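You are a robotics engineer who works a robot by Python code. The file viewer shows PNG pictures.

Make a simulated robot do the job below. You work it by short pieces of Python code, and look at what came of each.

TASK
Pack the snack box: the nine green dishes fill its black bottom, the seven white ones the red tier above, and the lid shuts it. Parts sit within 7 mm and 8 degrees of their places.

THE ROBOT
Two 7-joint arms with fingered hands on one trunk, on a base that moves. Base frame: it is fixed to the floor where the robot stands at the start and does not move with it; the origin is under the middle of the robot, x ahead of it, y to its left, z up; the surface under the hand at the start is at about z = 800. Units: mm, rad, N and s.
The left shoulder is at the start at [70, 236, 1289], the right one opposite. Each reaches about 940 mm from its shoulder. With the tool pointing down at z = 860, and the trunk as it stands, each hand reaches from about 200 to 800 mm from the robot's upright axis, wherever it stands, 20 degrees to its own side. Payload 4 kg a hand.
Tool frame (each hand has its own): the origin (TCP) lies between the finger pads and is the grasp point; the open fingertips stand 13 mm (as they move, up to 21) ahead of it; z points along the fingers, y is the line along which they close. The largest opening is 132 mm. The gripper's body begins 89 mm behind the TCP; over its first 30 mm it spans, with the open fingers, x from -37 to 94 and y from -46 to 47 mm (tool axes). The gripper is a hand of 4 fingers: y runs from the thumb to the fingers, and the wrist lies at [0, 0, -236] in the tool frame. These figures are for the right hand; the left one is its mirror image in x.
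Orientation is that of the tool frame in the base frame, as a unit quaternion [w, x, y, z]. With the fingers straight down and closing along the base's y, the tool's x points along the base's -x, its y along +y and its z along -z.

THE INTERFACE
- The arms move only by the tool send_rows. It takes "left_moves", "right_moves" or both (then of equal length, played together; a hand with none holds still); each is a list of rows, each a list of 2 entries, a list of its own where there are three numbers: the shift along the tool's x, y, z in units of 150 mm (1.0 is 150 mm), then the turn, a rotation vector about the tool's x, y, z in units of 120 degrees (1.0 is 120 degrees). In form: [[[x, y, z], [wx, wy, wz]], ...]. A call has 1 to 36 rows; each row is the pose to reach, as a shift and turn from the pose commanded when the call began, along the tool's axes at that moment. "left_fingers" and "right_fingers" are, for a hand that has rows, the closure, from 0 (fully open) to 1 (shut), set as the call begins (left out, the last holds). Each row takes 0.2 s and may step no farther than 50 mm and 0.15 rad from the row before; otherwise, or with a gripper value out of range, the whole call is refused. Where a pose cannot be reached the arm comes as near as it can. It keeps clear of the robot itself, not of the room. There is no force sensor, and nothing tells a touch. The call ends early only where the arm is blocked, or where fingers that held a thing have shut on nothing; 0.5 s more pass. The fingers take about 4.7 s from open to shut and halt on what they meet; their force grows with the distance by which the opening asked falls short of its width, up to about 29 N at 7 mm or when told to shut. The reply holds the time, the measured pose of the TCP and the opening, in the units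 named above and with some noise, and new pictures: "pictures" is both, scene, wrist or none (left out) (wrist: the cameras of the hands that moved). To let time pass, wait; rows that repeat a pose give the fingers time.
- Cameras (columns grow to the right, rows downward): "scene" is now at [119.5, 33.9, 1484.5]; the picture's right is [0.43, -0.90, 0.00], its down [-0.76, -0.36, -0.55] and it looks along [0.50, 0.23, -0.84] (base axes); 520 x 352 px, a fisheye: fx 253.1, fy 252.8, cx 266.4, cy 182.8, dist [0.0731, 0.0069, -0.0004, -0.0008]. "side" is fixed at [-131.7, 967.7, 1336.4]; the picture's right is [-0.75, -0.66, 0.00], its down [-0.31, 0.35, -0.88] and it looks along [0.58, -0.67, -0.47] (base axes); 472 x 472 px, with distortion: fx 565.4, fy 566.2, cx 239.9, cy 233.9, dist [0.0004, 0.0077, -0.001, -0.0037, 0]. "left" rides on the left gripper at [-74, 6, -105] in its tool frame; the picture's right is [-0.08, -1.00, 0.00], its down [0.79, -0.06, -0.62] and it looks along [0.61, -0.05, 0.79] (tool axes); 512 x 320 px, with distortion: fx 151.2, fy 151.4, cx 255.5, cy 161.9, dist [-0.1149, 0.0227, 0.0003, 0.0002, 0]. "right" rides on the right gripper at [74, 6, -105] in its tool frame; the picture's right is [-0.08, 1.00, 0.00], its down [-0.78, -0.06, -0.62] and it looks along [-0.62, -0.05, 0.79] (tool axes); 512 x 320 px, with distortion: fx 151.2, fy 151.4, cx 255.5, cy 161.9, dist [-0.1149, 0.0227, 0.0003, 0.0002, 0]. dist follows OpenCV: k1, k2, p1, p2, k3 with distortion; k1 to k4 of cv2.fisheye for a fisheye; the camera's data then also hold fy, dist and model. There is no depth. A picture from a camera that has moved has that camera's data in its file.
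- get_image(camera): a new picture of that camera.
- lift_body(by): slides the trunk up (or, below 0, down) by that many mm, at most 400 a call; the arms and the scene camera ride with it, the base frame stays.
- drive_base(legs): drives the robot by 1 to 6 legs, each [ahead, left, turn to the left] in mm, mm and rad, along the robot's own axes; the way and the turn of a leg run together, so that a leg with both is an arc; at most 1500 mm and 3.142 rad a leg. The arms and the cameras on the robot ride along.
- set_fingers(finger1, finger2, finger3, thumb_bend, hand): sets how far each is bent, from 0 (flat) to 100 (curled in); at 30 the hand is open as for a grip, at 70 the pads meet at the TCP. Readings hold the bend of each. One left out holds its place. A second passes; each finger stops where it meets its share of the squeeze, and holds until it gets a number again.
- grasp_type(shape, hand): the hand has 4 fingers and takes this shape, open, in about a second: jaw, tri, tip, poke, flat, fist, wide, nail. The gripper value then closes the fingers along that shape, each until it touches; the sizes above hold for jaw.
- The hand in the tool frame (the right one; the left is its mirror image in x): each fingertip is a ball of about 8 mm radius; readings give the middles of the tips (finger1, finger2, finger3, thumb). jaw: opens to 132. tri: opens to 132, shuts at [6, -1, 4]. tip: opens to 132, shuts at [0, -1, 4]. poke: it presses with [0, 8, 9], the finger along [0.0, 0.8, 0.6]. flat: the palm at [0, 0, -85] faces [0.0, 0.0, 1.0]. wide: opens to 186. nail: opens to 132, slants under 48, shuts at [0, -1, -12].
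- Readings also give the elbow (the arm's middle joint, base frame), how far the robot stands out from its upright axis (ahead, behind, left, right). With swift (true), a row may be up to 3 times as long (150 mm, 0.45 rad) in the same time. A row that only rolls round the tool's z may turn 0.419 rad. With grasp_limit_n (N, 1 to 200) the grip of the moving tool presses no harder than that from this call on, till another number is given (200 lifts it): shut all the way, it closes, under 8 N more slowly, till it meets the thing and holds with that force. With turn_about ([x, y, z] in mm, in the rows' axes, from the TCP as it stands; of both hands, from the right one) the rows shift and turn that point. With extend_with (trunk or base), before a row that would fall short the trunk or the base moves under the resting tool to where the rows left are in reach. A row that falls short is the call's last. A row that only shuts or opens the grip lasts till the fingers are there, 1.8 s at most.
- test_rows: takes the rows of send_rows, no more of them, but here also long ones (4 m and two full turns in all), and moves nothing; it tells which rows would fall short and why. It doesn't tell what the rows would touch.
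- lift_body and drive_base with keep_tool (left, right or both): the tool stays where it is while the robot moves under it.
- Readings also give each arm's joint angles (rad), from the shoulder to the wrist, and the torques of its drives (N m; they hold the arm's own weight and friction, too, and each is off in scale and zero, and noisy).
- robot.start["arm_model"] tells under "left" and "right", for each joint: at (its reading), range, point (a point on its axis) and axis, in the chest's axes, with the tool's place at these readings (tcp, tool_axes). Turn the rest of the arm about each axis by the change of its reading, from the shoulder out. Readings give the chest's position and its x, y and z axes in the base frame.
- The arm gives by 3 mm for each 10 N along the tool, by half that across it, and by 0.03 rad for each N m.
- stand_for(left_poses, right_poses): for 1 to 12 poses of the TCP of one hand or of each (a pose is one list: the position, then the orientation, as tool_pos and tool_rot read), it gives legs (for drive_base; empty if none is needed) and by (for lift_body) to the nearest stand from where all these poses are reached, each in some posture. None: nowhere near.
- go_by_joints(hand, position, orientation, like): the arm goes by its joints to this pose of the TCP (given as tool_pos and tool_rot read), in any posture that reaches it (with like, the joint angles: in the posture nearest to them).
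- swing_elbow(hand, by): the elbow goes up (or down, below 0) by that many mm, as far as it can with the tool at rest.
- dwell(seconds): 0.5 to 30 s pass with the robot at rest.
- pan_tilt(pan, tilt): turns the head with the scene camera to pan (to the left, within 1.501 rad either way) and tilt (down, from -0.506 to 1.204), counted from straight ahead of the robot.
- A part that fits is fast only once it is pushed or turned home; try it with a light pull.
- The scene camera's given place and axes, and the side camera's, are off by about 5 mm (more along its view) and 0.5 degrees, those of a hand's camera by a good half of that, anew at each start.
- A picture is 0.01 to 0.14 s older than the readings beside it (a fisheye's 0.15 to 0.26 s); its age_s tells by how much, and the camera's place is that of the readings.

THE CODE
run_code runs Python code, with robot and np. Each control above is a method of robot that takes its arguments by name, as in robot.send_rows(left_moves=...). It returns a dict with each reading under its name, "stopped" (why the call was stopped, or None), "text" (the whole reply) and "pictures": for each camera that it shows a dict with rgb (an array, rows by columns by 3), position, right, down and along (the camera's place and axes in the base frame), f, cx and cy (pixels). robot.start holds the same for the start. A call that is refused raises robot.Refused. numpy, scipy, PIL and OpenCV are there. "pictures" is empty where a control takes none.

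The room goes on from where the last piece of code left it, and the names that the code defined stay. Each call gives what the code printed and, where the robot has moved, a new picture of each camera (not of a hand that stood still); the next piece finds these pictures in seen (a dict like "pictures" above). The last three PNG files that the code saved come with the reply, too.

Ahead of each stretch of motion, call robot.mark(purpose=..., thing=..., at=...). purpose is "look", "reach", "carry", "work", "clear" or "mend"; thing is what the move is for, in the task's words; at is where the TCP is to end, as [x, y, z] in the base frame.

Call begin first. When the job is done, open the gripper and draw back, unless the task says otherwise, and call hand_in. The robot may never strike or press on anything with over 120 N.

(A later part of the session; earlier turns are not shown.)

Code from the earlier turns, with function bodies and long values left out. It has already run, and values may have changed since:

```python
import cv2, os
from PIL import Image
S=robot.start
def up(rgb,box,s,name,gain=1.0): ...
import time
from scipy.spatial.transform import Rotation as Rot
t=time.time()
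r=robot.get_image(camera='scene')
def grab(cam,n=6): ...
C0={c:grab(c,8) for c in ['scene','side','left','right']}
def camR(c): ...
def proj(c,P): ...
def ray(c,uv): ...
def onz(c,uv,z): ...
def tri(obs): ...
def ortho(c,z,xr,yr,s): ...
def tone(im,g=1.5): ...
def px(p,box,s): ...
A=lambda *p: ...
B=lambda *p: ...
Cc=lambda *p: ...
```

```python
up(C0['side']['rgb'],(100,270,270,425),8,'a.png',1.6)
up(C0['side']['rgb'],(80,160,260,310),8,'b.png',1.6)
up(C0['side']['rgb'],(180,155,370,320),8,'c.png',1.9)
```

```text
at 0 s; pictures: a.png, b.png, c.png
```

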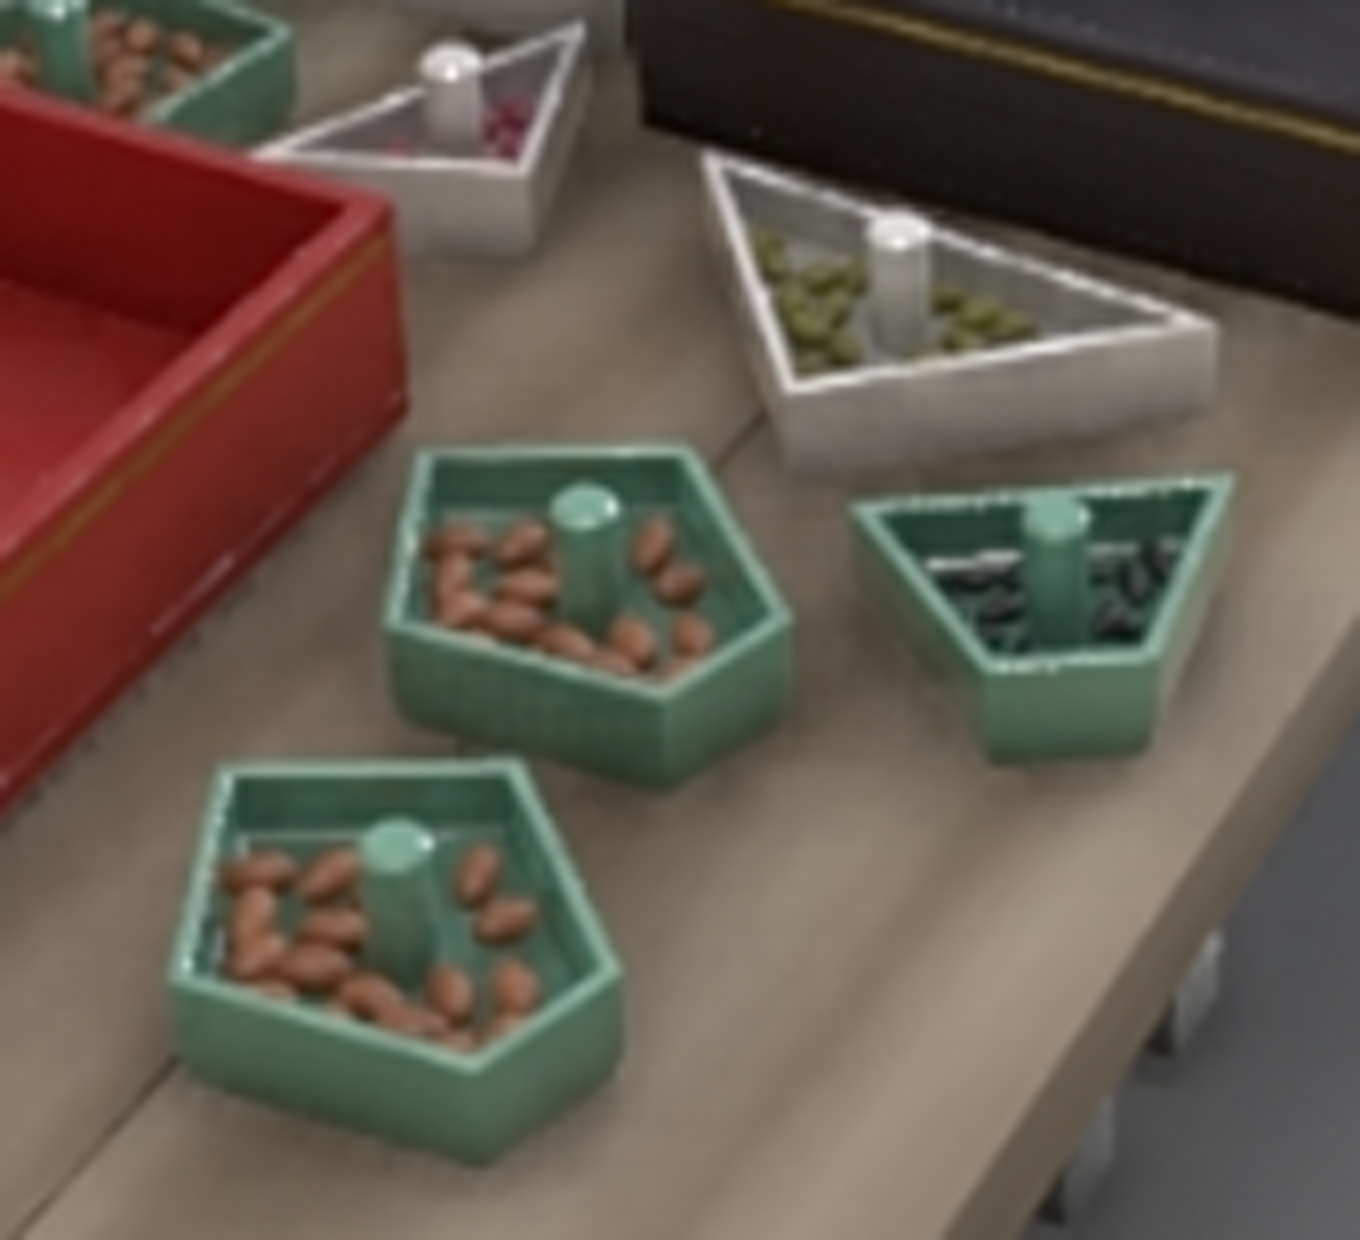

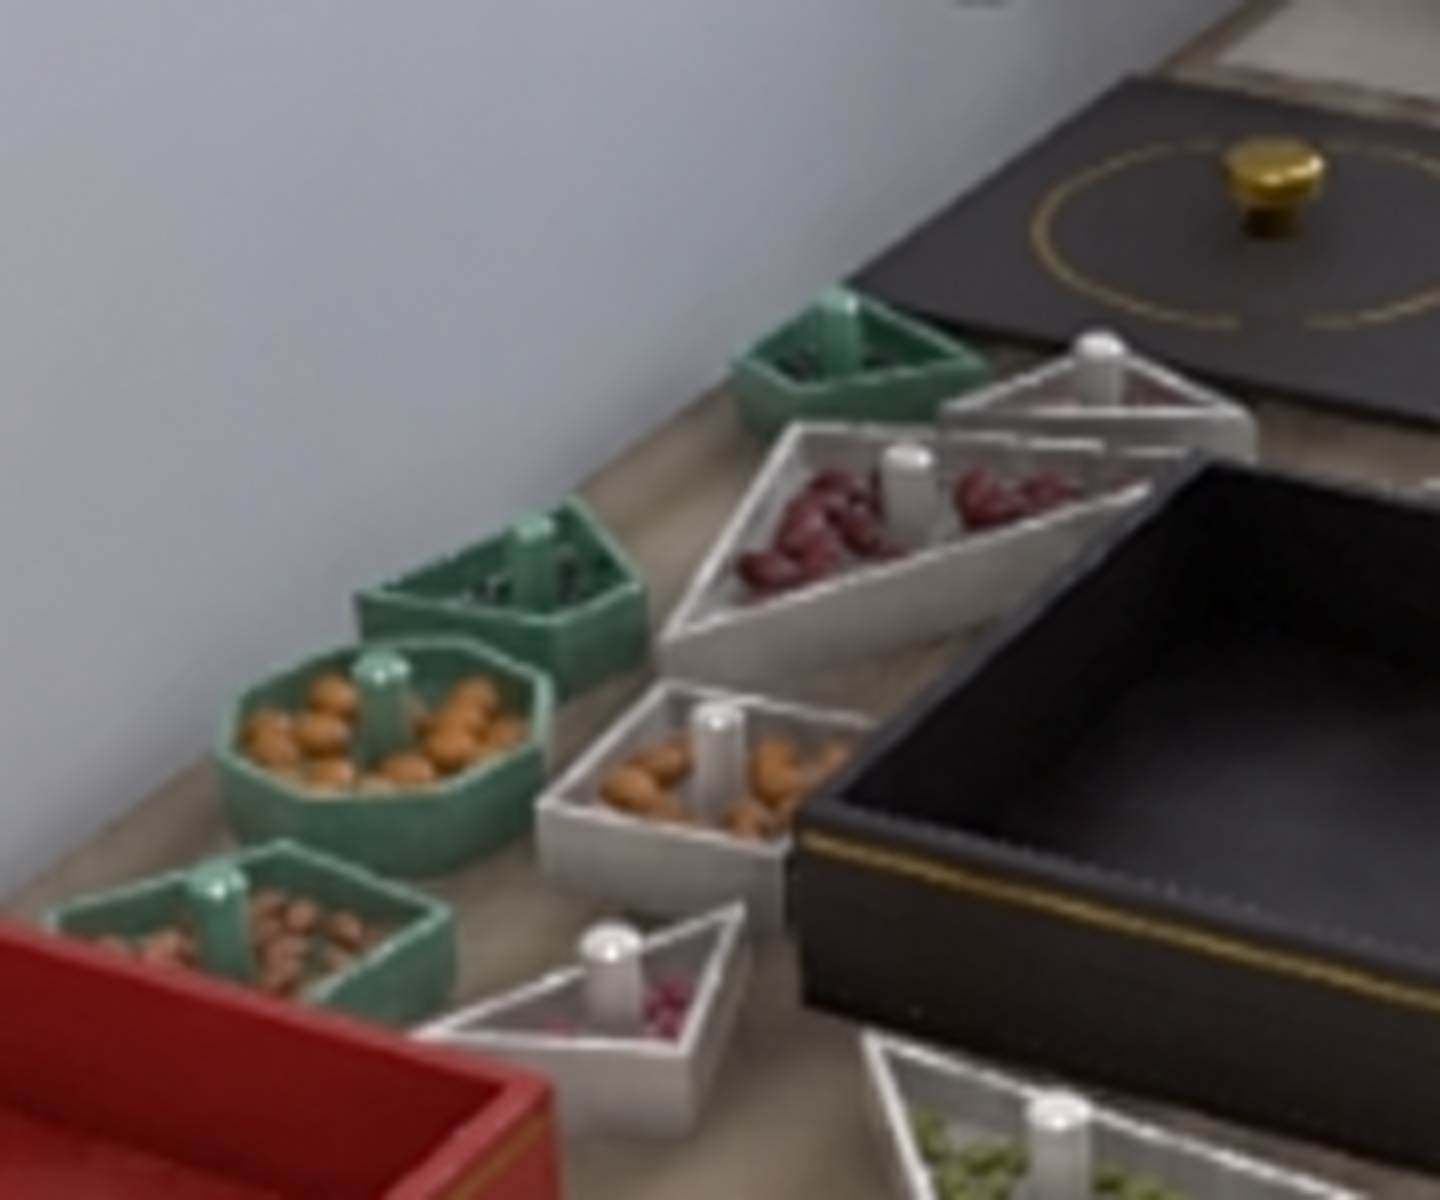

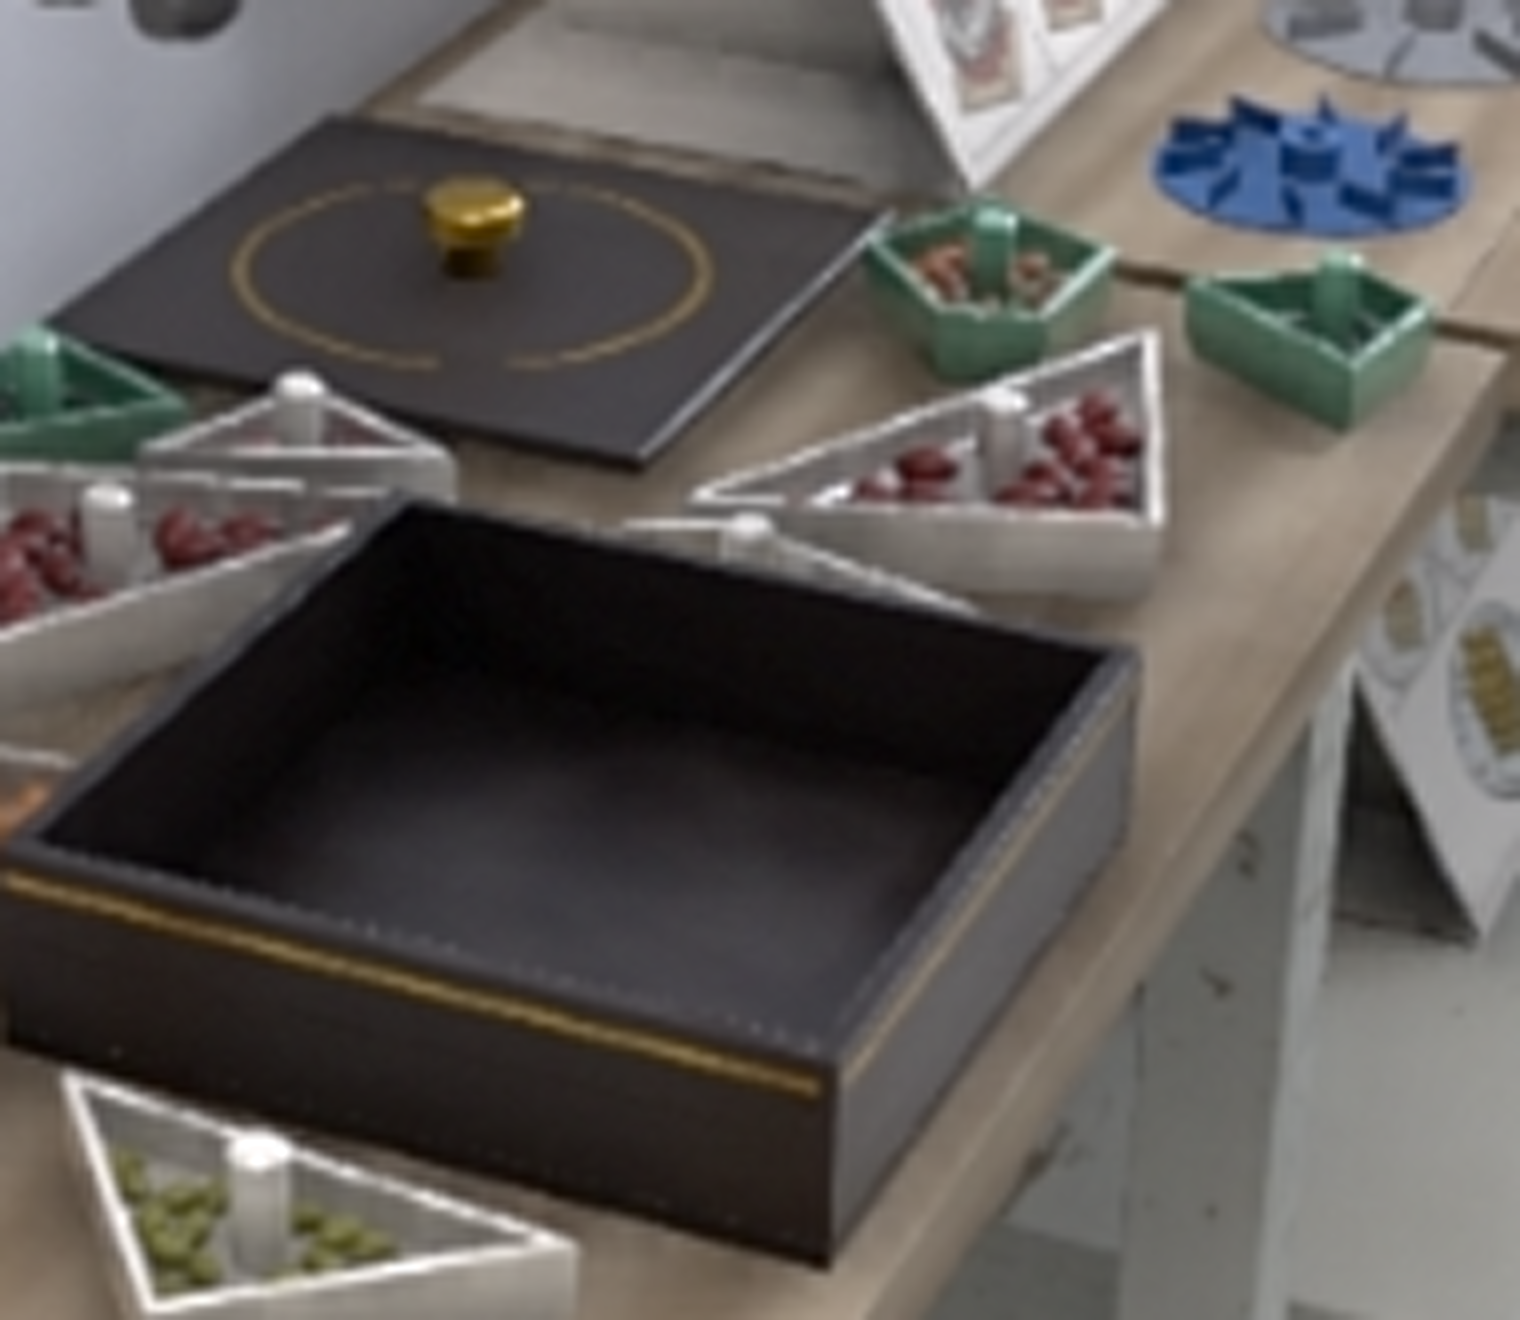

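```python
from scipy.optimize import least_squares
from scipy.ndimage import map_coordinates
T8=np.tan(np.pi/8)
def centroid(p):
    q=np.roll(p,-1,0);c=p[:,0]*q[:,1]-q[:,0]*p[:,1];return ((p+q)*c[:,None]).sum(0)/(3*c.sum())
def inset(p,g):
    e=np.roll(p,-1,0)-p;e/=np.linalg.norm(e,axis=1)[:,None];n=np.stack([-e[:,1],e[:,0]],1);m=np.roll(n,1,0)
    return p+g*(n+m)/(1+(n*m).sum(1))[:,None]
def nominal(k,H,a):
    if k=='O': p=[(a/np.cos(np.pi/8)*np.cos(np.pi/8+i*np.pi/4),a/np.cos(np.pi/8)*np.sin(np.pi/8+i*np.pi/4)) for i in range(8)]
    if k=='T': p=[(a,-a*T8),(H,-H*T8),(H,H*T8),(a,a*T8)]
    if k=='P': p=[(a,a*T8),(H,H*T8),(H,H),(H*T8,H),(a*T8,a)]
    if k=='B': p=[(0,0),(H,-H),(H,H)]
    if k=='M': p=[(H,0),(H,H),(0,H)]
    if k=='S': p=[(0,0),(H/2,-H/2),(H/2,H/2)]
    if k=='Q': p=[(0,0),(H/2,-H/2),(H,0),(H/2,H/2)]
    if k=='R': p=[(0,0),(H,0),(H*1.5,H/2),(H/2,H/2)]
    return np.array(p,float)
def shape(k,G,extra=0):
    p=nominal(k,G['H'],G['a']);return inset(p,G['g']+extra)-centroid(p)
def R2(t): return np.array([[np.cos(t),-np.sin(t)],[np.sin(t),np.cos(t)]])
def place(p,pose,z): 
    q=p@R2(pose[2]).T+np.array(pose[:2]);return np.c_[q,np.full(len(q),z)]
SQ=np.array([(1,1),(-1,1),(-1,-1),(1,-1)],float)
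def corr(c,d):
    q=dict(c);Rm=camR(c);q['position']=c['position']+np.array(d[:3])@Rm
    Rn=Rot.from_rotvec(np.array(d[3:6])/1000).as_matrix().T@Rm
    q['right'],q['down'],q['along']=Rn;return q
def orth2pix(p): return proj(C0['scene'],[800-p[1]/1.5,750-p[0]/1.5,825])
lab=[]
def add(cam,f,d,kind='rim'):
    for n,pts in d.items():
        for p in pts: lab.append((cam,n,kind,f(p)))
add('scene',orth2pix,{'P1':[(195,652),(248,705),(222,778),(168,770),(143,700)],'P2':[(313,587),(368,640),(335,715),(287,708),(263,635)],'T1':[(380,695),(455,765),(388,800),(350,765)],
'M':[(472,545),(512,718),(402,640)],'S1':[(385,433),(440,510)],'T2':[(562,190),(665,185),(640,265),(590,268)],'Q':[(500,352),(585,328)],'B1':[(605,297),(760,208),(855,368)],'S2':[(897,255),(890,348)],
'R':[(848,398),(915,465),(915,590),(848,525)],'B2':[(917,432),(1172,487),(1020,592)],'P4':[(1170,338),(1250,345),(1228,430),(1155,445),(1128,402)],'T4':[(1228,470),(1288,515),(1275,565),(1197,570)]})
fa=lambda p:px(p,(100,270),8);fb=lambda p:px(p,(80,160),8);fc=lambda p:px(p,(180,155),8)
add('side',fa,{'P1':[(219,763),(522,757),(624,968),(480,1078),(170,980)],'P2':[(417,447),(692,443),(793,617),(667,699),(383,626)],'T1':[(850,507),(1238,473),(1157,663),(985,674)],'M':[(702,150),(1217,324),(789,396)],'S1':[(584,22),(528,177),(245,157)]})
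add('side',fb,{'O':[(381,636),(494,638),(552,678),(550,741),(447,792),(300,799),(214,756),(233,686)],'T2':[(354,596),(573,496),(648,585),(553,628)],'Q':[(664,680),(535,804),(783,856)],'B1':[(792,422),(660,642)],'T3':[(729,364),(803,392),(992,366)],'S2':[(937,417),(1254,416)],'P3':[(283,842),(455,909),(42,913)]})
add('side',fc,{'B2':[(690,497),(1155,330),(1162,523)],'P4':[(860,250),(1118,250),(1045,318),(938,317)],'T4':[(1186,281),(1347,364),(1436,307)]})
add('side',fa,{'P1':[(397,843)],'P2':[(585,505)],'T1':[(1057,513)],'M':[(898,230)],'S1':[(451,62)]},'post')
add('side',fb,{'O':[(381,664)],'T2':[(532,526)],'Q':[(718,714)],'B1':[(908,457)],'T3':[(836,301)],'S2':[(1100,346)],'P3':[(218,882)]},'post')
add('side',fc,{'B2':[(1002,400)],'P4':[(994,217)],'T4':[(1340,262)],'R':[(747,526)]},'post')
add('side',fa,{'P1':[(484,1163),(622,1052),(180,1062)],'P2':[(667,786),(790,702),(392,708)],'T1':[(988,762),(1150,752)]},'foot')
add('side',fc,{'K':[(838,1062),(1142,651),(400,488)]},'out');add('side',fb,{'K':[(793,812)]},'out')
add('side',fc,{'K':[(822,1037),(1105,660),(410,505),(35,845)]},'in')
add('side',fc,{'K':[(829,1270),(1130,835),(5,1043)]},'foot')
add('side',fc,{'L':[(642,457),(895,207),(332,115)]},'out')
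add('side',fc,{'L':[(475,197)]},'post')
f4=lambda p:px(p,(0,150),4)
add('side',f4,{'D':[(252,893),(598,580),(203,467)]},'out')
fr=lambda p:px(p,(150,0),4);fl=lambda p:px(p,(100,0),4);fs=lambda p:px(p,(100,100),5)
add('right',fr,{'T4':[(53,315),(156,282),(153,422),(57,370)],'P4':[(161,474),(247,442),(284,485),(254,561),(170,555)],'B2':[(212,394),(390,221),(540,429)],'R':[(545,205),(636,299),(621,467),(542,392)],'S2':[(568,522),(642,615),(552,610)],'B1':[(605,502),(683,639)],'T3':[(594,627),(656,660),(575,705)],'Q':[(994,403),(983,495),(897,522)],'S1':[(1157,312),(1156,405),(1044,387)],'P3':[(1144,447),(1136,518),(1088,551)]})
add('right',fr,{'T4':[(91,356)],'P4':[(216,515)],'B2':[(376,358)],'R':[(594,353)],'S2':[(595,597)],'T3':[(624,684)],'Q':[(953,476)],'P3':[(1107,512)],'L':[(384,676)]},'post')
add('right',fr,{'K':[(714,476),(1086,373)],'D':[(1187,595)],'L':[(474,492),(546,712),(323,769),(200,582)]},'out')
add('left',fl,{'P1':[(362,231),(428,297),(398,383),(350,377),(311,291)],'P2':[(497,152),(559,232),(519,320),(469,316),(434,220)],'T1':[(569,297),(644,385),(569,408),(535,376)],'M':[(696,99),(709,332),(597,238)],'S1':[(646,47)],'R':[(1159,241)],'B2':[(1262,254),(1585,92)]})
add('left',fl,{'P1':[(363,321)],'P2':[(492,251)],'T1':[(579,372)],'M':[(668,230)],'R':[(1212,97)],'B2':[(1394,121)]},'post')
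add('left',fl,{'D':[(189,188),(536,82)],'K':[(793,385),(1098,343)]},'out')
add('scene',fs,{'K':[(778,643),(840,365),(450,585),(542,322)],'D':[(141,277),(385,308),(474,108),(253,92)],'L':[(1022,444),(1305,258)]},'out')
add('scene',fs,{'B2':[(1050,563)],'R':[(890,489)],'Q':[(637,284)],'M':[(416,438)],'P1':[(162,409)],'P2':[(283,402)],'T1':[(282,514)],'P4':[(1248,524)],'T4':[(1270,681)],'O':[(650,191)],'P3':[(515,201)],'S1':[(493,301)],'B1':[(842,279)],'L':[(1180,328)]},'post')
names=['O','T1','T2','T3','T4','P1','P2','P3','P4','B1','B2','M','S1','S2','Q','R','K','D','L']
G=dict(H=90,a=38,g=1.5,zt=800,h=22,hp=36,Ho=96,Hi=90,hK=50,hD=54,hL=8,hk=28)
def mpts(n,kind,pose,G):
    if n in 'KDL':
        z=G['zt']+G['h'+n]
        if kind=='post': return place(np.zeros((1,2)),pose,G['zt']+G['hk'])
        return place(SQ*(G['Hi'] if kind=='in' else G['Ho']),pose,G['zt'] if kind=='foot' else z)
    if kind=='post': return place(np.zeros((1,2)),pose,G['zt']+G['hp'])
    return place(shape(n[0],G),pose,G['zt']+(G['h'] if kind=='rim' else 0))
POSE={}
for n in names:
    ob=[l for l in lab if l[1]==n]
    pp=[onz(C0[c],uv,836 if n!='L' else 828)[0] for c,_,k,uv in ob if k=='post']
    c0=np.mean(pp,0)[:2] if pp else {'K':(419,295),'D':(510,636)}[n]
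    best=min(((sum(np.min(np.linalg.norm(proj(C0[c],mpts(n,k,(*c0,t),G))-uv,axis=1))**2 for c,_,k,uv in ob),t) for t in np.radians(np.arange(-180,180,3) if n not in 'KDL' else np.arange(-30,60,3))))
    POSE[n]=np.array([*c0,best[1]])
cams=['scene','side','left','right'];gk=list(G)
def unpack(x):
    g=dict(zip(gk,x[:len(gk)]));i=len(gk)
    D={c:x[i+6*j:i+6*j+6] for j,c in enumerate(cams)};i+=24
    return g,D,{n:x[i+3*j:i+3*j+3] for j,n in enumerate(names)}
def res(x):
    g,D,P=unpack(x);cc={c:corr(C0[c],D[c]) for c in cams};r=[]
    for c,n,k,uv in lab:
        e=proj(cc[c],mpts(n,k,P[n],g))-uv;r+=list(e[np.argmin((e**2).sum(1))]/0.4)
    for c in cams:
        s=1 if c in('scene','side') else .55
        r+=list(D[c]/(s*np.array([3,3,5,5,5,5])))
    return np.array(r)
x0=np.r_[[G[k] for k in gk],np.zeros(24),np.concatenate([POSE[n] for n in names])]
t=time.time();sol=least_squares(res,x0,loss='soft_l1',max_nfev=12,x_scale='jac');print(time.time()-t)
G,DC,POSE=unpack(sol.x);sd=np.sqrt(np.diag(np.linalg.inv(sol.jac.T@sol.jac)))
print({k:(round(v,2),round(s,2)) for (k,v),s in zip(G.items(),sd)});print({k:v.round(1) for k,v in DC.items()})
for n in names: print(n,POSE[n][:2].round(1),round(np.degrees(POSE[n][2]),1))
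print(np.std(sol.fun)*.4)
```

```text
15.777461290359497
{'H': (np.float64(89.63), np.float64(1.04)), 'a': (np.float64(38.17), np.float64(0.54)), 'g': (np.float64(1.04), np.float64(0.29)), 'zt': (np.float64(800.88), np.float64(3.05)), 'h': (np.float64(19.86), np.float64(0.43)), 'hp': (np.float64(33.24), np.float64(0.52)), 'Ho': (np.float64(96.14), np.float64(0.63)), 'Hi': (np.float64(89.63), np.float64(0.67)), 'hK': (np.float64(47.58), np.float64(0.69)), 'hD': (np.float64(50.9), np.float64(0.74)), 'hL': (np.float64(6.76), np.float64(1.03)), 'hk': (np.float64(29.75), np.float64(1.13))}
{'scene': array([ 1.6, -2.7,  1.1, -0.9, -0.1, -8. ]), 'side': array([ 1.6,  0.9, -5. , -0.6,  2.8, -1.3]), 'left': array([-5.8,  1.3,  2.6, -0.8,  0.6,  1.4]), 'right': array([ 1.3,  1.3,  3.6, -5.3, -1.8, -6.2])}
O [623.1 412.5] 89.6
T1 [299.1 486.7] -43.1
T2 [655.7 343.9] 0.9
T3 [690.8 199.2] -95.7
T4 [456.5 -79.5] 73.3
P1 [323.8 621.5] -47.4
P2 [365.5 541.3] -47.4
P3 [573.5 495.4] -172.5
P4 [548.2 -43.5] -99.8
B1 [609.8 256.8] 166.5
B2 [472.2  58.6] -11.1
M [380.6 441.8] 56.5
S1 [493.2 458.3] -9.0
S2 [618.6 174.8] 128.9
Q [547.5 378.3] -115.0
R [476.8 162.6] -178.7
K [419.3 293.3] 15.7
D [508.8 635. ] 15.6
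L [675.8  38.7] 15.7
0.6057451845818971
at 0 s; pictures: none, as the robot has not moved
```

```python
def poly(P,n=12):
    Q=np.roll(P,-1,0);t=np.linspace(0,1,n,endpoint=False)
    return (P[:,None]*(1-t)[None,:,None]+Q[:,None]*t[None,:,None]).reshape(-1,3)
CIRC=np.array([(np.cos(t),np.sin(t)) for t in np.linspace(0,2*np.pi,16,endpoint=False)])
def overlay(c,polys,box,s,name=None,g=1.5):
    x0,y0,x1,y1=box
    im=cv2.resize(c['rgb'][y0:y1,x0:x1].astype(np.float32),None,fx=s,fy=s,interpolation=cv2.INTER_CUBIC);im=np.ascontiguousarray(tone(im,g))
    for P in polys:
        PP=poly(P);X=(PP-c['position'])@camR(c).T
        ok=X[:,2]>0.35*np.linalg.norm(X,axis=1)
        uv=((proj(c,PP)-[x0,y0]+.5)*s-.5)*16
        for i in range(len(uv)):
            j=(i+1)%len(uv)
            if ok[i] and ok[j]: cv2.line(im,tuple(int(v) for v in uv[i]),tuple(int(v) for v in uv[j]),(255,0,255),1,cv2.LINE_AA,4)
    if name: Image.fromarray(im).save(name)
    return im
def allpolys():
    o=[]
    for n in names:
        if n in 'KDL':
            o.append(mpts(n,'out',POSE[n],G))
            if n!='L': o.append(mpts(n,'in',POSE[n],G))
        else: o+= [mpts(n,'rim',POSE[n],G),place(CIRC*6,POSE[n],G['zt']+G['hp'])]
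    return o
CC={c:corr(C0[c],DC[c]) for c in cams}
overlay(CC['right'],allpolys(),(150,0,512,200),4,'a.png')
overlay(CC['side'],allpolys(),(0,150,380,440),4,'b.png')
a=overlay(CC['side'],[],(0,0,60,60),8);b=overlay(CC['scene'],[],(145,0,205,60),8)
Image.fromarray(np.hstack([a,b])).save('c.png')
f=sol.fun[:2*len(lab)].reshape(-1,2)*.4
for l,e in zip(lab,f):
    if np.linalg.norm(e)>1.2: print(l[:3],e.round(1))
```

```text
('scene', 'P1', 'rim') [-0.9 -1. ]
('scene', 'M', 'rim') [ 1.4 -0.8]
('scene', 'S1', 'rim') [-0.7 -1. ]
('scene', 'B2', 'rim') [ 0.3 -1.2]
('scene', 'P4', 'rim') [-1.2  0.6]
('scene', 'P4', 'rim') [ 1.1 -0.6]
('side', 'P1', 'rim') [-0.5 -1.2]
('side', 'T1', 'rim') [-0.2  1.2]
('side', 'O', 'rim') [-4.9  0.6]
('side', 'O', 'rim') [-2.8 -0.1]
('side', 'P4', 'rim') [ 1.1 -1.2]
('side', 'T4', 'rim') [1.2 0.4]
('side', 'P1', 'post') [-1.3 -1.1]
('side', 'P2', 'post') [-1.1 -0.8]
('side', 'T2', 'post') [-1.5 -0.6]
('side', 'P1', 'foot') [0.9 1.1]
('side', 'P1', 'foot') [0.6 1.3]
('right', 'T4', 'rim') [-0.2 -1.4]
('right', 'T4', 'rim') [-1.9  0. ]
('right', 'P4', 'rim') [ 0.9 -0.9]
('right', 'S2', 'rim') [0.3 1.4]
('right', 'T3', 'rim') [ 0.6 -1.3]
('right', 'Q', 'rim') [-2.8  1.6]
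('right', 'S1', 'rim') [-3.4 -0.4]
('right', 'T4', 'post') [ 1.5 -0.1]
('right', 'T3', 'post') [-1.2 -0.2]
('right', 'L', 'out') [-0.4  1.2]
('left', 'T1', 'rim') [0.1 1.2]
('left', 'K', 'out') [-1.2  1.9]
('left', 'K', 'out') [-1.4  0.6]
('scene', 'D', 'out') [-1.8  0.8]
at 0 s; pictures: a.png, b.png, c.png
```

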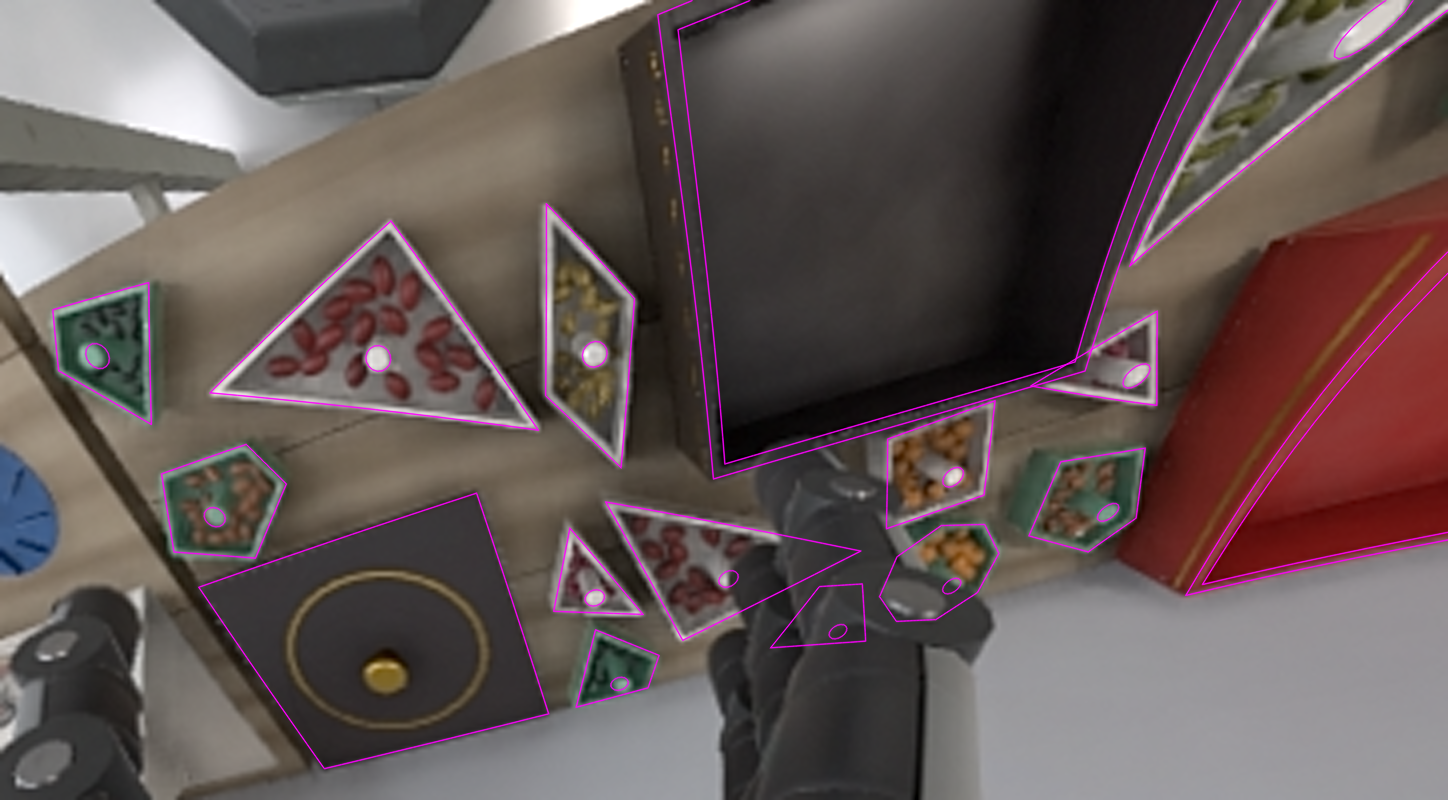

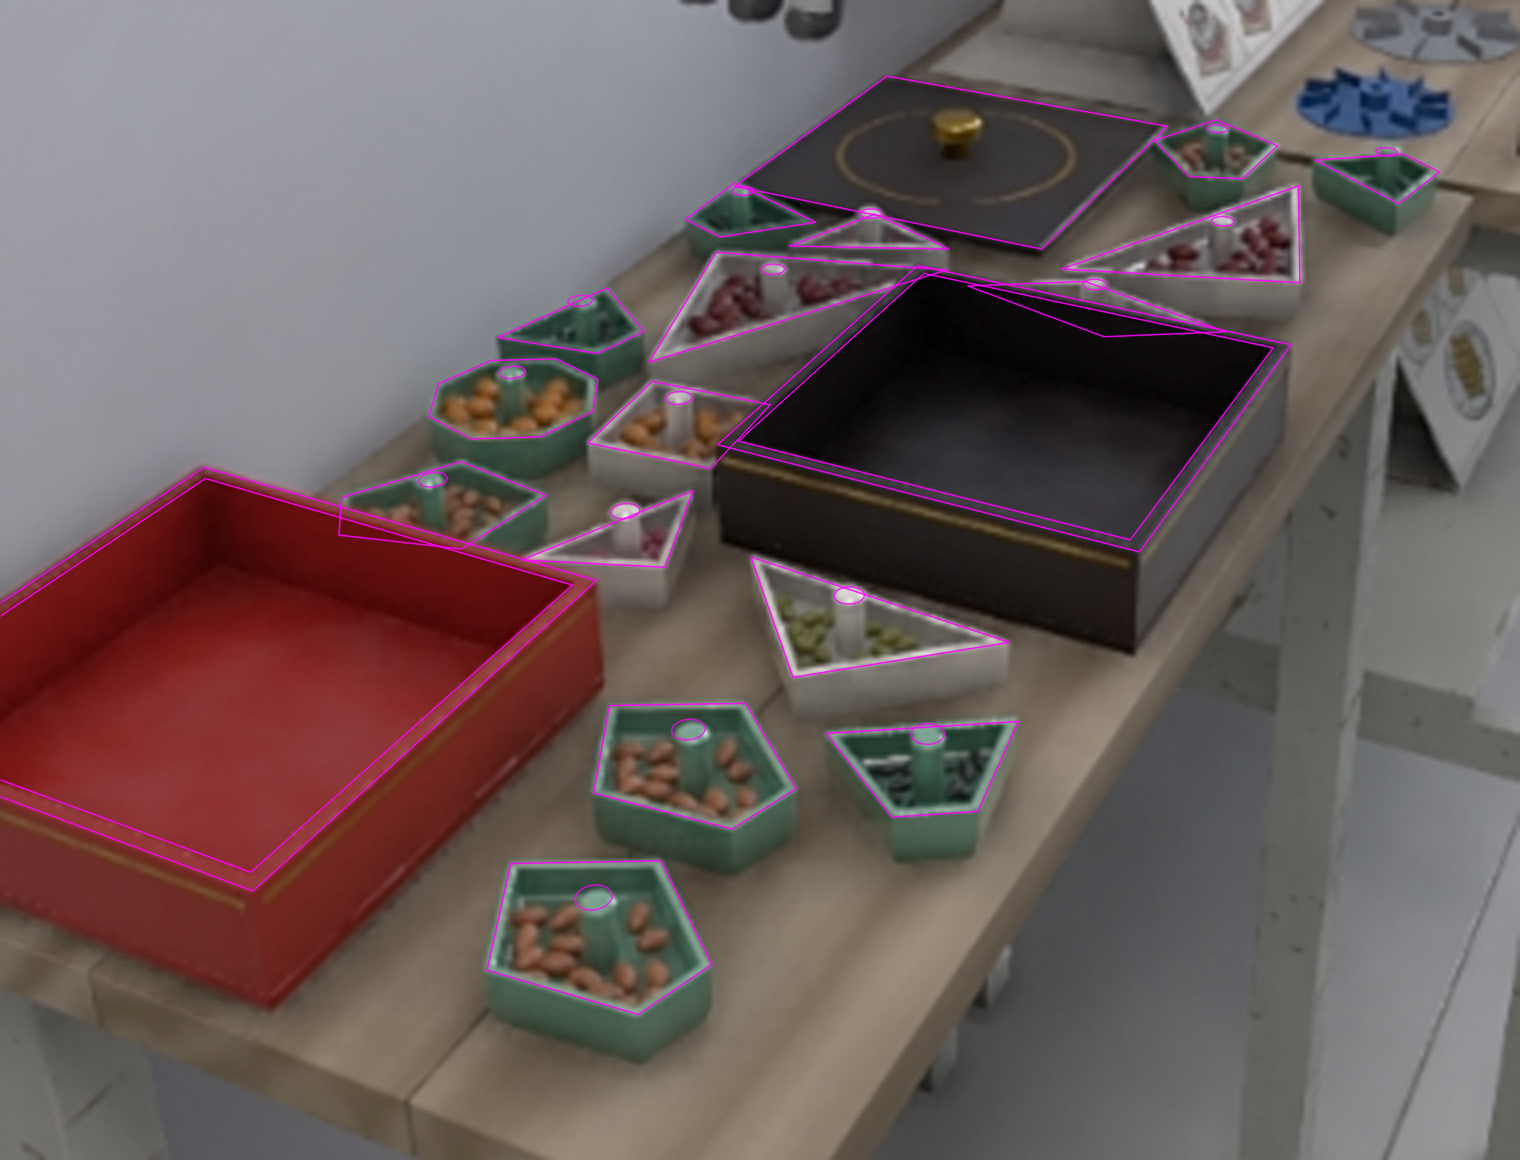

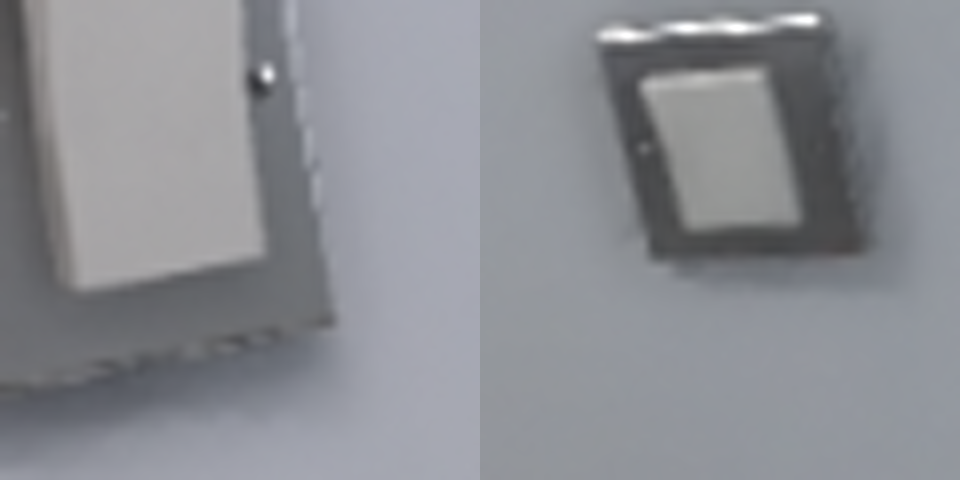

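```python
P,e=tri([(CC['side'],px((335,323),(0,0),8)),(CC['scene'],px((388,254),(145,0),8))]);print(P,e)
TH=POSE['K'][2]
def uvf(p): return (np.array(p[:2])-POSE['K'][:2])@R2(TH)
print('wall',uvf(P),'robot',uvf([0,0]))
for n in names: print(n,uvf(POSE[n]).round(0),round(np.degrees(POSE[n][2]-TH)))
print('table front',uvf(onz(CC['scene'],fs((50,546)),801)[0]),uvf(onz(CC['scene'],fs((1312,780)),801)[0]))
print('table back',uvf(onz(CC['side'],fb((600,475)),801)[0]))
print('base front',onz(CC['right'],[fr((262,95)),fr((440,75))],100).round(),onz(CC['left'],[fl((730,405)),fl((975,368)),fl((1008,437))],100).round())
R0=np.diag([-1.,1,-1])
def Rt(psi): return Rot.from_euler('z',psi).as_matrix()@R0
def quat(Rm): q=Rot.from_matrix(Rm).as_quat();return [q[3],q[0],q[1],q[2]]
def W(u,v,z): return np.r_[POSE['K'][:2]+R2(TH)@np.array([u,v]),z]
ud,vd=uvf(POSE['D'])
L=[list(W(ud,vd+93,835))+quat(Rt(TH+np.pi)),list(W(60,-60,835))+quat(Rt(TH+np.pi)),list(W(0,93,890))+quat(Rt(TH+np.pi))]+[list(np.r_[POSE[n][:2],830])+quat(Rt(TH+np.pi)) for n in ['P1','T1','O','T2']]
Rr=[list(W(ud,vd-93,835))+quat(Rt(TH)),list(W(60,60,835))+quat(Rt(TH))]+[list(np.r_[POSE[n][:2],830])+quat(Rt(TH)) for n in ['T4','T3','L']]
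print(robot.stand_for(left_poses=[[float(v) for v in p] for p in L],right_poses=[[float(v) for v in p] for p in Rr])['text'])
```

```text
[ 650.47866296  507.05547126 1200.5068156 ] [array([-0.1, -0.2]), array([0. , 0.1])]
wall [280.48842307 143.01735562] robot [-483.12086001 -168.63726845]
O [228.  59.] 74
T1 [-63. 219.] -59
T2 [241. -15.] -15
T3 [ 236. -164.] -111
T4 [ -65. -369.] 58
P1 [ -3. 342.] -63
P2 [ 15. 253.] -63
P3 [203. 153.] -188
P4 [  33. -359.] -116
B1 [173. -87.] 151
B2 [ -13. -240.] -27
M [  3. 153.] 41
S1 [116. 139.] -25
S2 [ 160. -168.] 113
Q [146.  47.] -131
R [  20. -141.] -194
K [0. 0.] 0
D [179. 305.] 0
L [ 178. -315.] 0
table front [-106.95284783  401.91870508] [-111.07031364 -408.46376509]
table back [ 276.2117087  -101.21954121]
base front [[ 261. -127.  100.]
 [ 261.  114.  100.]] [[  89.  247.  100.]
 [ 206. -192.  100.]
 [  90. -312.  100.]]
legs: [[300.0, 300.0, 0.0], [0.0, 0.0, 0.262]]
by: 100.0
at 0 s; pictures: scene, side
```

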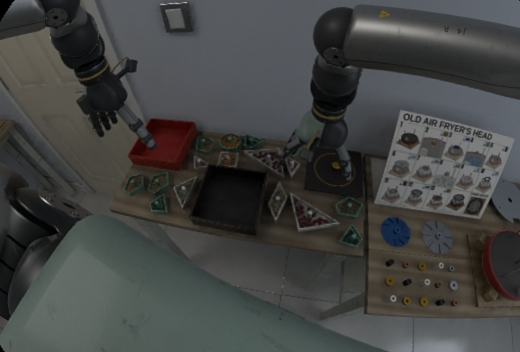

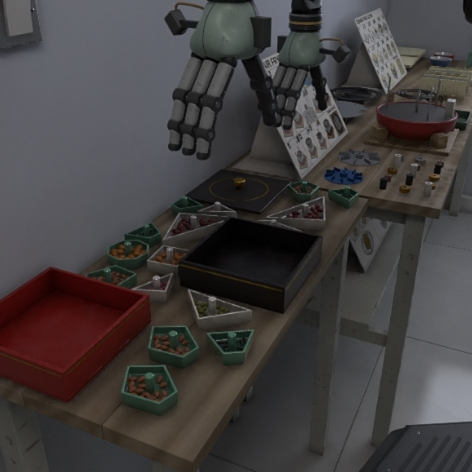

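```python
AM=S['arm_model']
def fk(h,q):
    m=AM[h];Rm=np.eye(3);t=np.zeros(3);pts=[];axs=[]
    for i in range(7):
        p=np.array(m['point'][i]);a=np.array(m['axis'][i]);a=a/np.linalg.norm(a)
        pts.append(Rm@p+t);axs.append(Rm@a)
        Ri=cv2.Rodrigues(a*(q[i]-m['at'][i]))[0]
        t=t+Rm@(p-Ri@p);Rm=Rm@Ri
    return Rm@np.array(m['tcp'])+t,Rm@np.array(m['tool_axes']).T,np.array(pts),np.array(axs)
def ik(h,p,Rm,q0,it=60):
    rg=np.array(AM[h]['range']);mid=rg.mean(1);hw=(rg[:,1]-rg[:,0])/2;q=np.array(q0,float)
    for i in range(it):
        t,Rr_,pts,axs=fk(h,q)
        e=np.r_[(p-t)/300,Rot.from_matrix(Rm@Rr_.T).as_rotvec()]
        J=np.vstack([np.cross(axs,t-pts).T/300,axs.T]);Ji=J.T@np.linalg.inv(J@J.T+1e-3*np.eye(6))
        z=-0.15*((q-mid)/hw)**5/hw*(i<it-8)
        dq=Ji@e+(np.eye(7)-Ji@J)@z;dq*=min(1,.3/np.abs(dq).max());q=np.clip(q+dq,rg[:,0]+.01,rg[:,1]-.01)
    t,Rr_,pts,axs=fk(h,q)
    return q,np.linalg.norm(p-t)+300*np.linalg.norm(Rot.from_matrix(Rm@Rr_.T).as_rotvec()),pts
for u0,v0,zc in [(-400,60,1289),(-370,70,1289),(-370,70,1350)]:
    print('---',u0,v0,zc)
    for h,lst in {'right':[(179,212,838),(60,60,835),(-60,-60,835),(-60,-60,950),(-65,-369,830),(236,-164,830),(178,-315,830)],'left':[(179,398,838),(60,-60,835),(-60,60,835),(-60,60,950),(-63,219,830),(241,-15,830),(203,153,830)]}.items():
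        for u,v,z in lst:
            q0=list(AM[h]['at']);q0[6]=0.6
            q,e,pts=ik(h,np.array([u-u0,v-v0,z-zc]),Rt(0 if h=='right' else np.pi),q0)
            print(h,(u,v,z),round(e,1),q.round(2),(pts[3]+[u0,v0,zc]).round(),(pts[4]+[u0,v0,zc]).round())
up(C0['side']['rgb'],(150,0,370,170),7,'a.png',1.8)
```

```text
--- -400 60 1289
right (179, 212, 838) 156.6 [ 1.52 -0.39 -2.56  0.59 -0.86  0.72  1.45] [ -20.  -29. 1249.] [ 178.  133. 1131.]
right (60, 60, 835) 0.0 [ 1.57  0.11 -2.04  1.62 -1.11 -0.02  1.5 ] [  15. -188. 1276.] [  61.   60. 1150.]
right (-60, -60, 835) 0.0 [ 1.57  0.46 -2.11  2.18 -1.12 -0.3   1.65] [ -10. -309. 1273.] [ -37.  -58. 1146.]
right (-60, -60, 950) 0.0 [ 1.93  0.47 -2.08  2.38 -1.11 -0.    1.82] [ -27. -311. 1389.] [ -60.  -60. 1265.]
right (-65, -369, 830) 0.0 [ 1.38  1.46 -1.89  2.08 -1.13 -0.26  0.56] [-269. -520. 1266.] [ -54. -386. 1142.]
right (236, -164, 830) 0.0 [ 1.52  0.37 -2.05  1.03 -1.12  0.2   0.72] [  -0. -277. 1257.] [ 226. -152. 1143.]
right (178, -315, 830) 0.0 [ 1.53  0.77 -2.01  1.27 -1.11  0.1   0.54] [ -65. -399. 1264.] [ 174. -308. 1144.]
left (179, 398, 838) 127.3 [-1.14  2.56  0.43  1.46 -0.6   0.36  0.97] [ -52.  474. 1388.] [ 158.  414. 1210.]
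left (60, -60, 835) 554.8 [-1.14  2.56  1.05  1.85 -0.93 -0.02  1.85] [ -50.  462. 1403.] [  94.  236. 1316.]
left (-60, 60, 835) 391.3 [-1.14  2.56  0.97  2.21 -0.93 -0.22  1.97] [ -50.  463. 1401.] [  -0.  217. 1272.]
left (-60, 60, 950) 268.0 [-1.14  2.56  1.2   2.27 -1.12  0.03  2.03] [ -51.  460. 1408.] [ -23.  192. 1327.]
left (-63, 219, 830) 173.2 [-1.14  2.56  0.66  2.28 -0.77 -0.28  1.61] [ -50.  469. 1393.] [ -21.  262. 1204.]
left (241, -15, 830) 601.4 [-1.14  2.56  0.93  1.39 -0.84  0.24  1.47] [ -50.  464. 1400.] [ 188.  330. 1331.]
left (203, 153, 830) 375.5 [-1.14  2.56  0.8   1.48 -0.8   0.24  1.28] [ -50.  466. 1397.] [ 173.  333. 1286.]
--- -370 70 1289
right (179, 212, 838) 58.3 [ 1.47 -0.39 -2.16  0.65 -1.15  0.37  1.2 ] [   5.  -11. 1242.] [ 175.  192. 1146.]
right (60, 60, 835) 0.0 [ 1.58  0.14 -2.05  1.74 -1.1  -0.07  1.58] [  45. -190. 1278.] [  65.   60. 1150.]
right (-60, -60, 835) 0.0 [ 1.56  0.48 -2.13  2.27 -1.13 -0.36  1.72] [  17. -304. 1269.] [ -33.  -56. 1145.]
right (-60, -60, 950) 0.0 [ 1.94  0.48 -2.08  2.48 -1.11 -0.05  1.9 ] [ 1.000e+00 -3.040e+02  1.391e+03] [ -56.  -59. 1265.]
right (-65, -369, 830) 0.0 [ 1.34  1.55 -1.88  2.13 -1.11 -0.28  0.51] [-270. -515. 1271.] [ -54. -388. 1142.]
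right (236, -164, 830) 0.0 [ 1.53  0.47 -2.03  1.22 -1.11  0.13  0.79] [  18. -301. 1264.] [ 229. -157. 1144.]
right (178, -315, 830) 0.0 [ 1.53  0.86 -2.    1.41 -1.12  0.05  0.56] [ -57. -414. 1266.] [ 176. -312. 1145.]
left (179, 398, 838) 89.5 [-1.14  2.56  0.42  1.58 -0.6   0.29  1.01] [ -22.  484. 1388.] [ 165.  405. 1193.]
left (60, -60, 835) 564.2 [-1.14  2.56  1.06  1.92 -0.94 -0.06  1.93] [ -20.  472. 1404.] [ 106.  236. 1315.]
left (-60, 60, 835) 417.9 [-1.14  2.56  0.99  2.29 -0.96 -0.27  2.08] [ -20.  473. 1402.] [   9.  223. 1275.]
left (-60, 60, 950) 292.6 [-1.14  2.56  1.23  2.34 -1.12  0.01  2.15] [ -21.  470. 1409.] [ -14.  200. 1329.]
left (-63, 219, 830) 199.4 [-1.14  2.56  0.68  2.36 -0.79 -0.35  1.71] [ -20.  478. 1394.] [ -12.  265. 1209.]
left (241, -15, 830) 588.8 [-1.14  2.56  0.95  1.47 -0.86  0.19  1.52] [ -20.  473. 1401.] [ 205.  320. 1328.]
left (203, 153, 830) 358.4 [-1.14  2.56  0.82  1.57 -0.81  0.18  1.34] [ -20.  476. 1397.] [ 186.  323. 1280.]
--- -370 70 1350
right (179, 212, 838) 129.5 [ 1.36 -0.39 -2.42  0.55 -0.97  0.5   1.31] [-1.000e+00 -1.600e+01  1.264e+03] [ 183.  154. 1135.]
right (60, 60, 835) 0.0 [ 1.4   0.14 -2.02  1.6  -1.1  -0.18  1.46] [  37. -189. 1279.] [  74.   58. 1149.]
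right (-60, -60, 835) 0.0 [ 1.35  0.51 -2.09  2.12 -1.11 -0.49  1.55] [   3. -312. 1265.] [ -23.  -61. 1141.]
right (-60, -60, 950) 0.0 [ 1.74  0.47 -2.13  2.38 -1.12 -0.23  1.82] [  17. -301. 1389.] [ -43.  -56. 1263.]
right (-65, -369, 830) 0.0 [ 1.15  1.46 -1.88  2.   -0.91 -0.33  0.44] [-244. -510. 1313.] [ -54. -392. 1141.]
right (236, -164, 830) 0.0 [ 1.38  0.42 -1.98  1.06 -1.07  0.07  0.69] [  17. -285. 1277.] [ 232. -159. 1145.]
right (178, -315, 830) 0.0 [ 1.37  0.81 -1.94  1.28 -1.04  0.01  0.49] [ -51. -400. 1286.] [ 178. -314. 1145.]
left (179, 398, 838) 205.4 [-1.14  2.56  0.36  1.52 -0.47  0.25  1.05] [ -23.  485. 1448.] [ 171.  429. 1251.]
left (60, -60, 835) 626.8 [-1.14  2.56  0.99  1.91 -0.86 -0.16  1.92] [ -20.  473. 1463.] [ 109.  247. 1355.]
left (-60, 60, 835) 496.1 [-1.14  2.56  0.89  2.25 -0.88 -0.4   2.03] [ -20.  474. 1460.] [  20.  237. 1314.]
left (-60, 60, 950) 354.8 [-1.14  2.56  1.1   2.31 -1.04 -0.15  2.12] [ -20.  471. 1466.] [  -2.  211. 1359.]
left (-63, 219, 830) 300.5 [-1.14  2.56  0.59  2.28 -0.67 -0.45  1.63] [ -21.  480. 1453.] [   6.  285. 1251.]
left (241, -15, 830) 645.5 [-1.14  2.56  0.89  1.47 -0.77  0.12  1.54] [ -20.  475. 1460.] [ 204.  329. 1371.]
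left (203, 153, 830) 433.2 [-1.14  2.56  0.74  1.56 -0.69  0.13  1.36] [ -20.  477. 1456.] [ 188.  340. 1323.]
at 0 s; pictures: a.png
```

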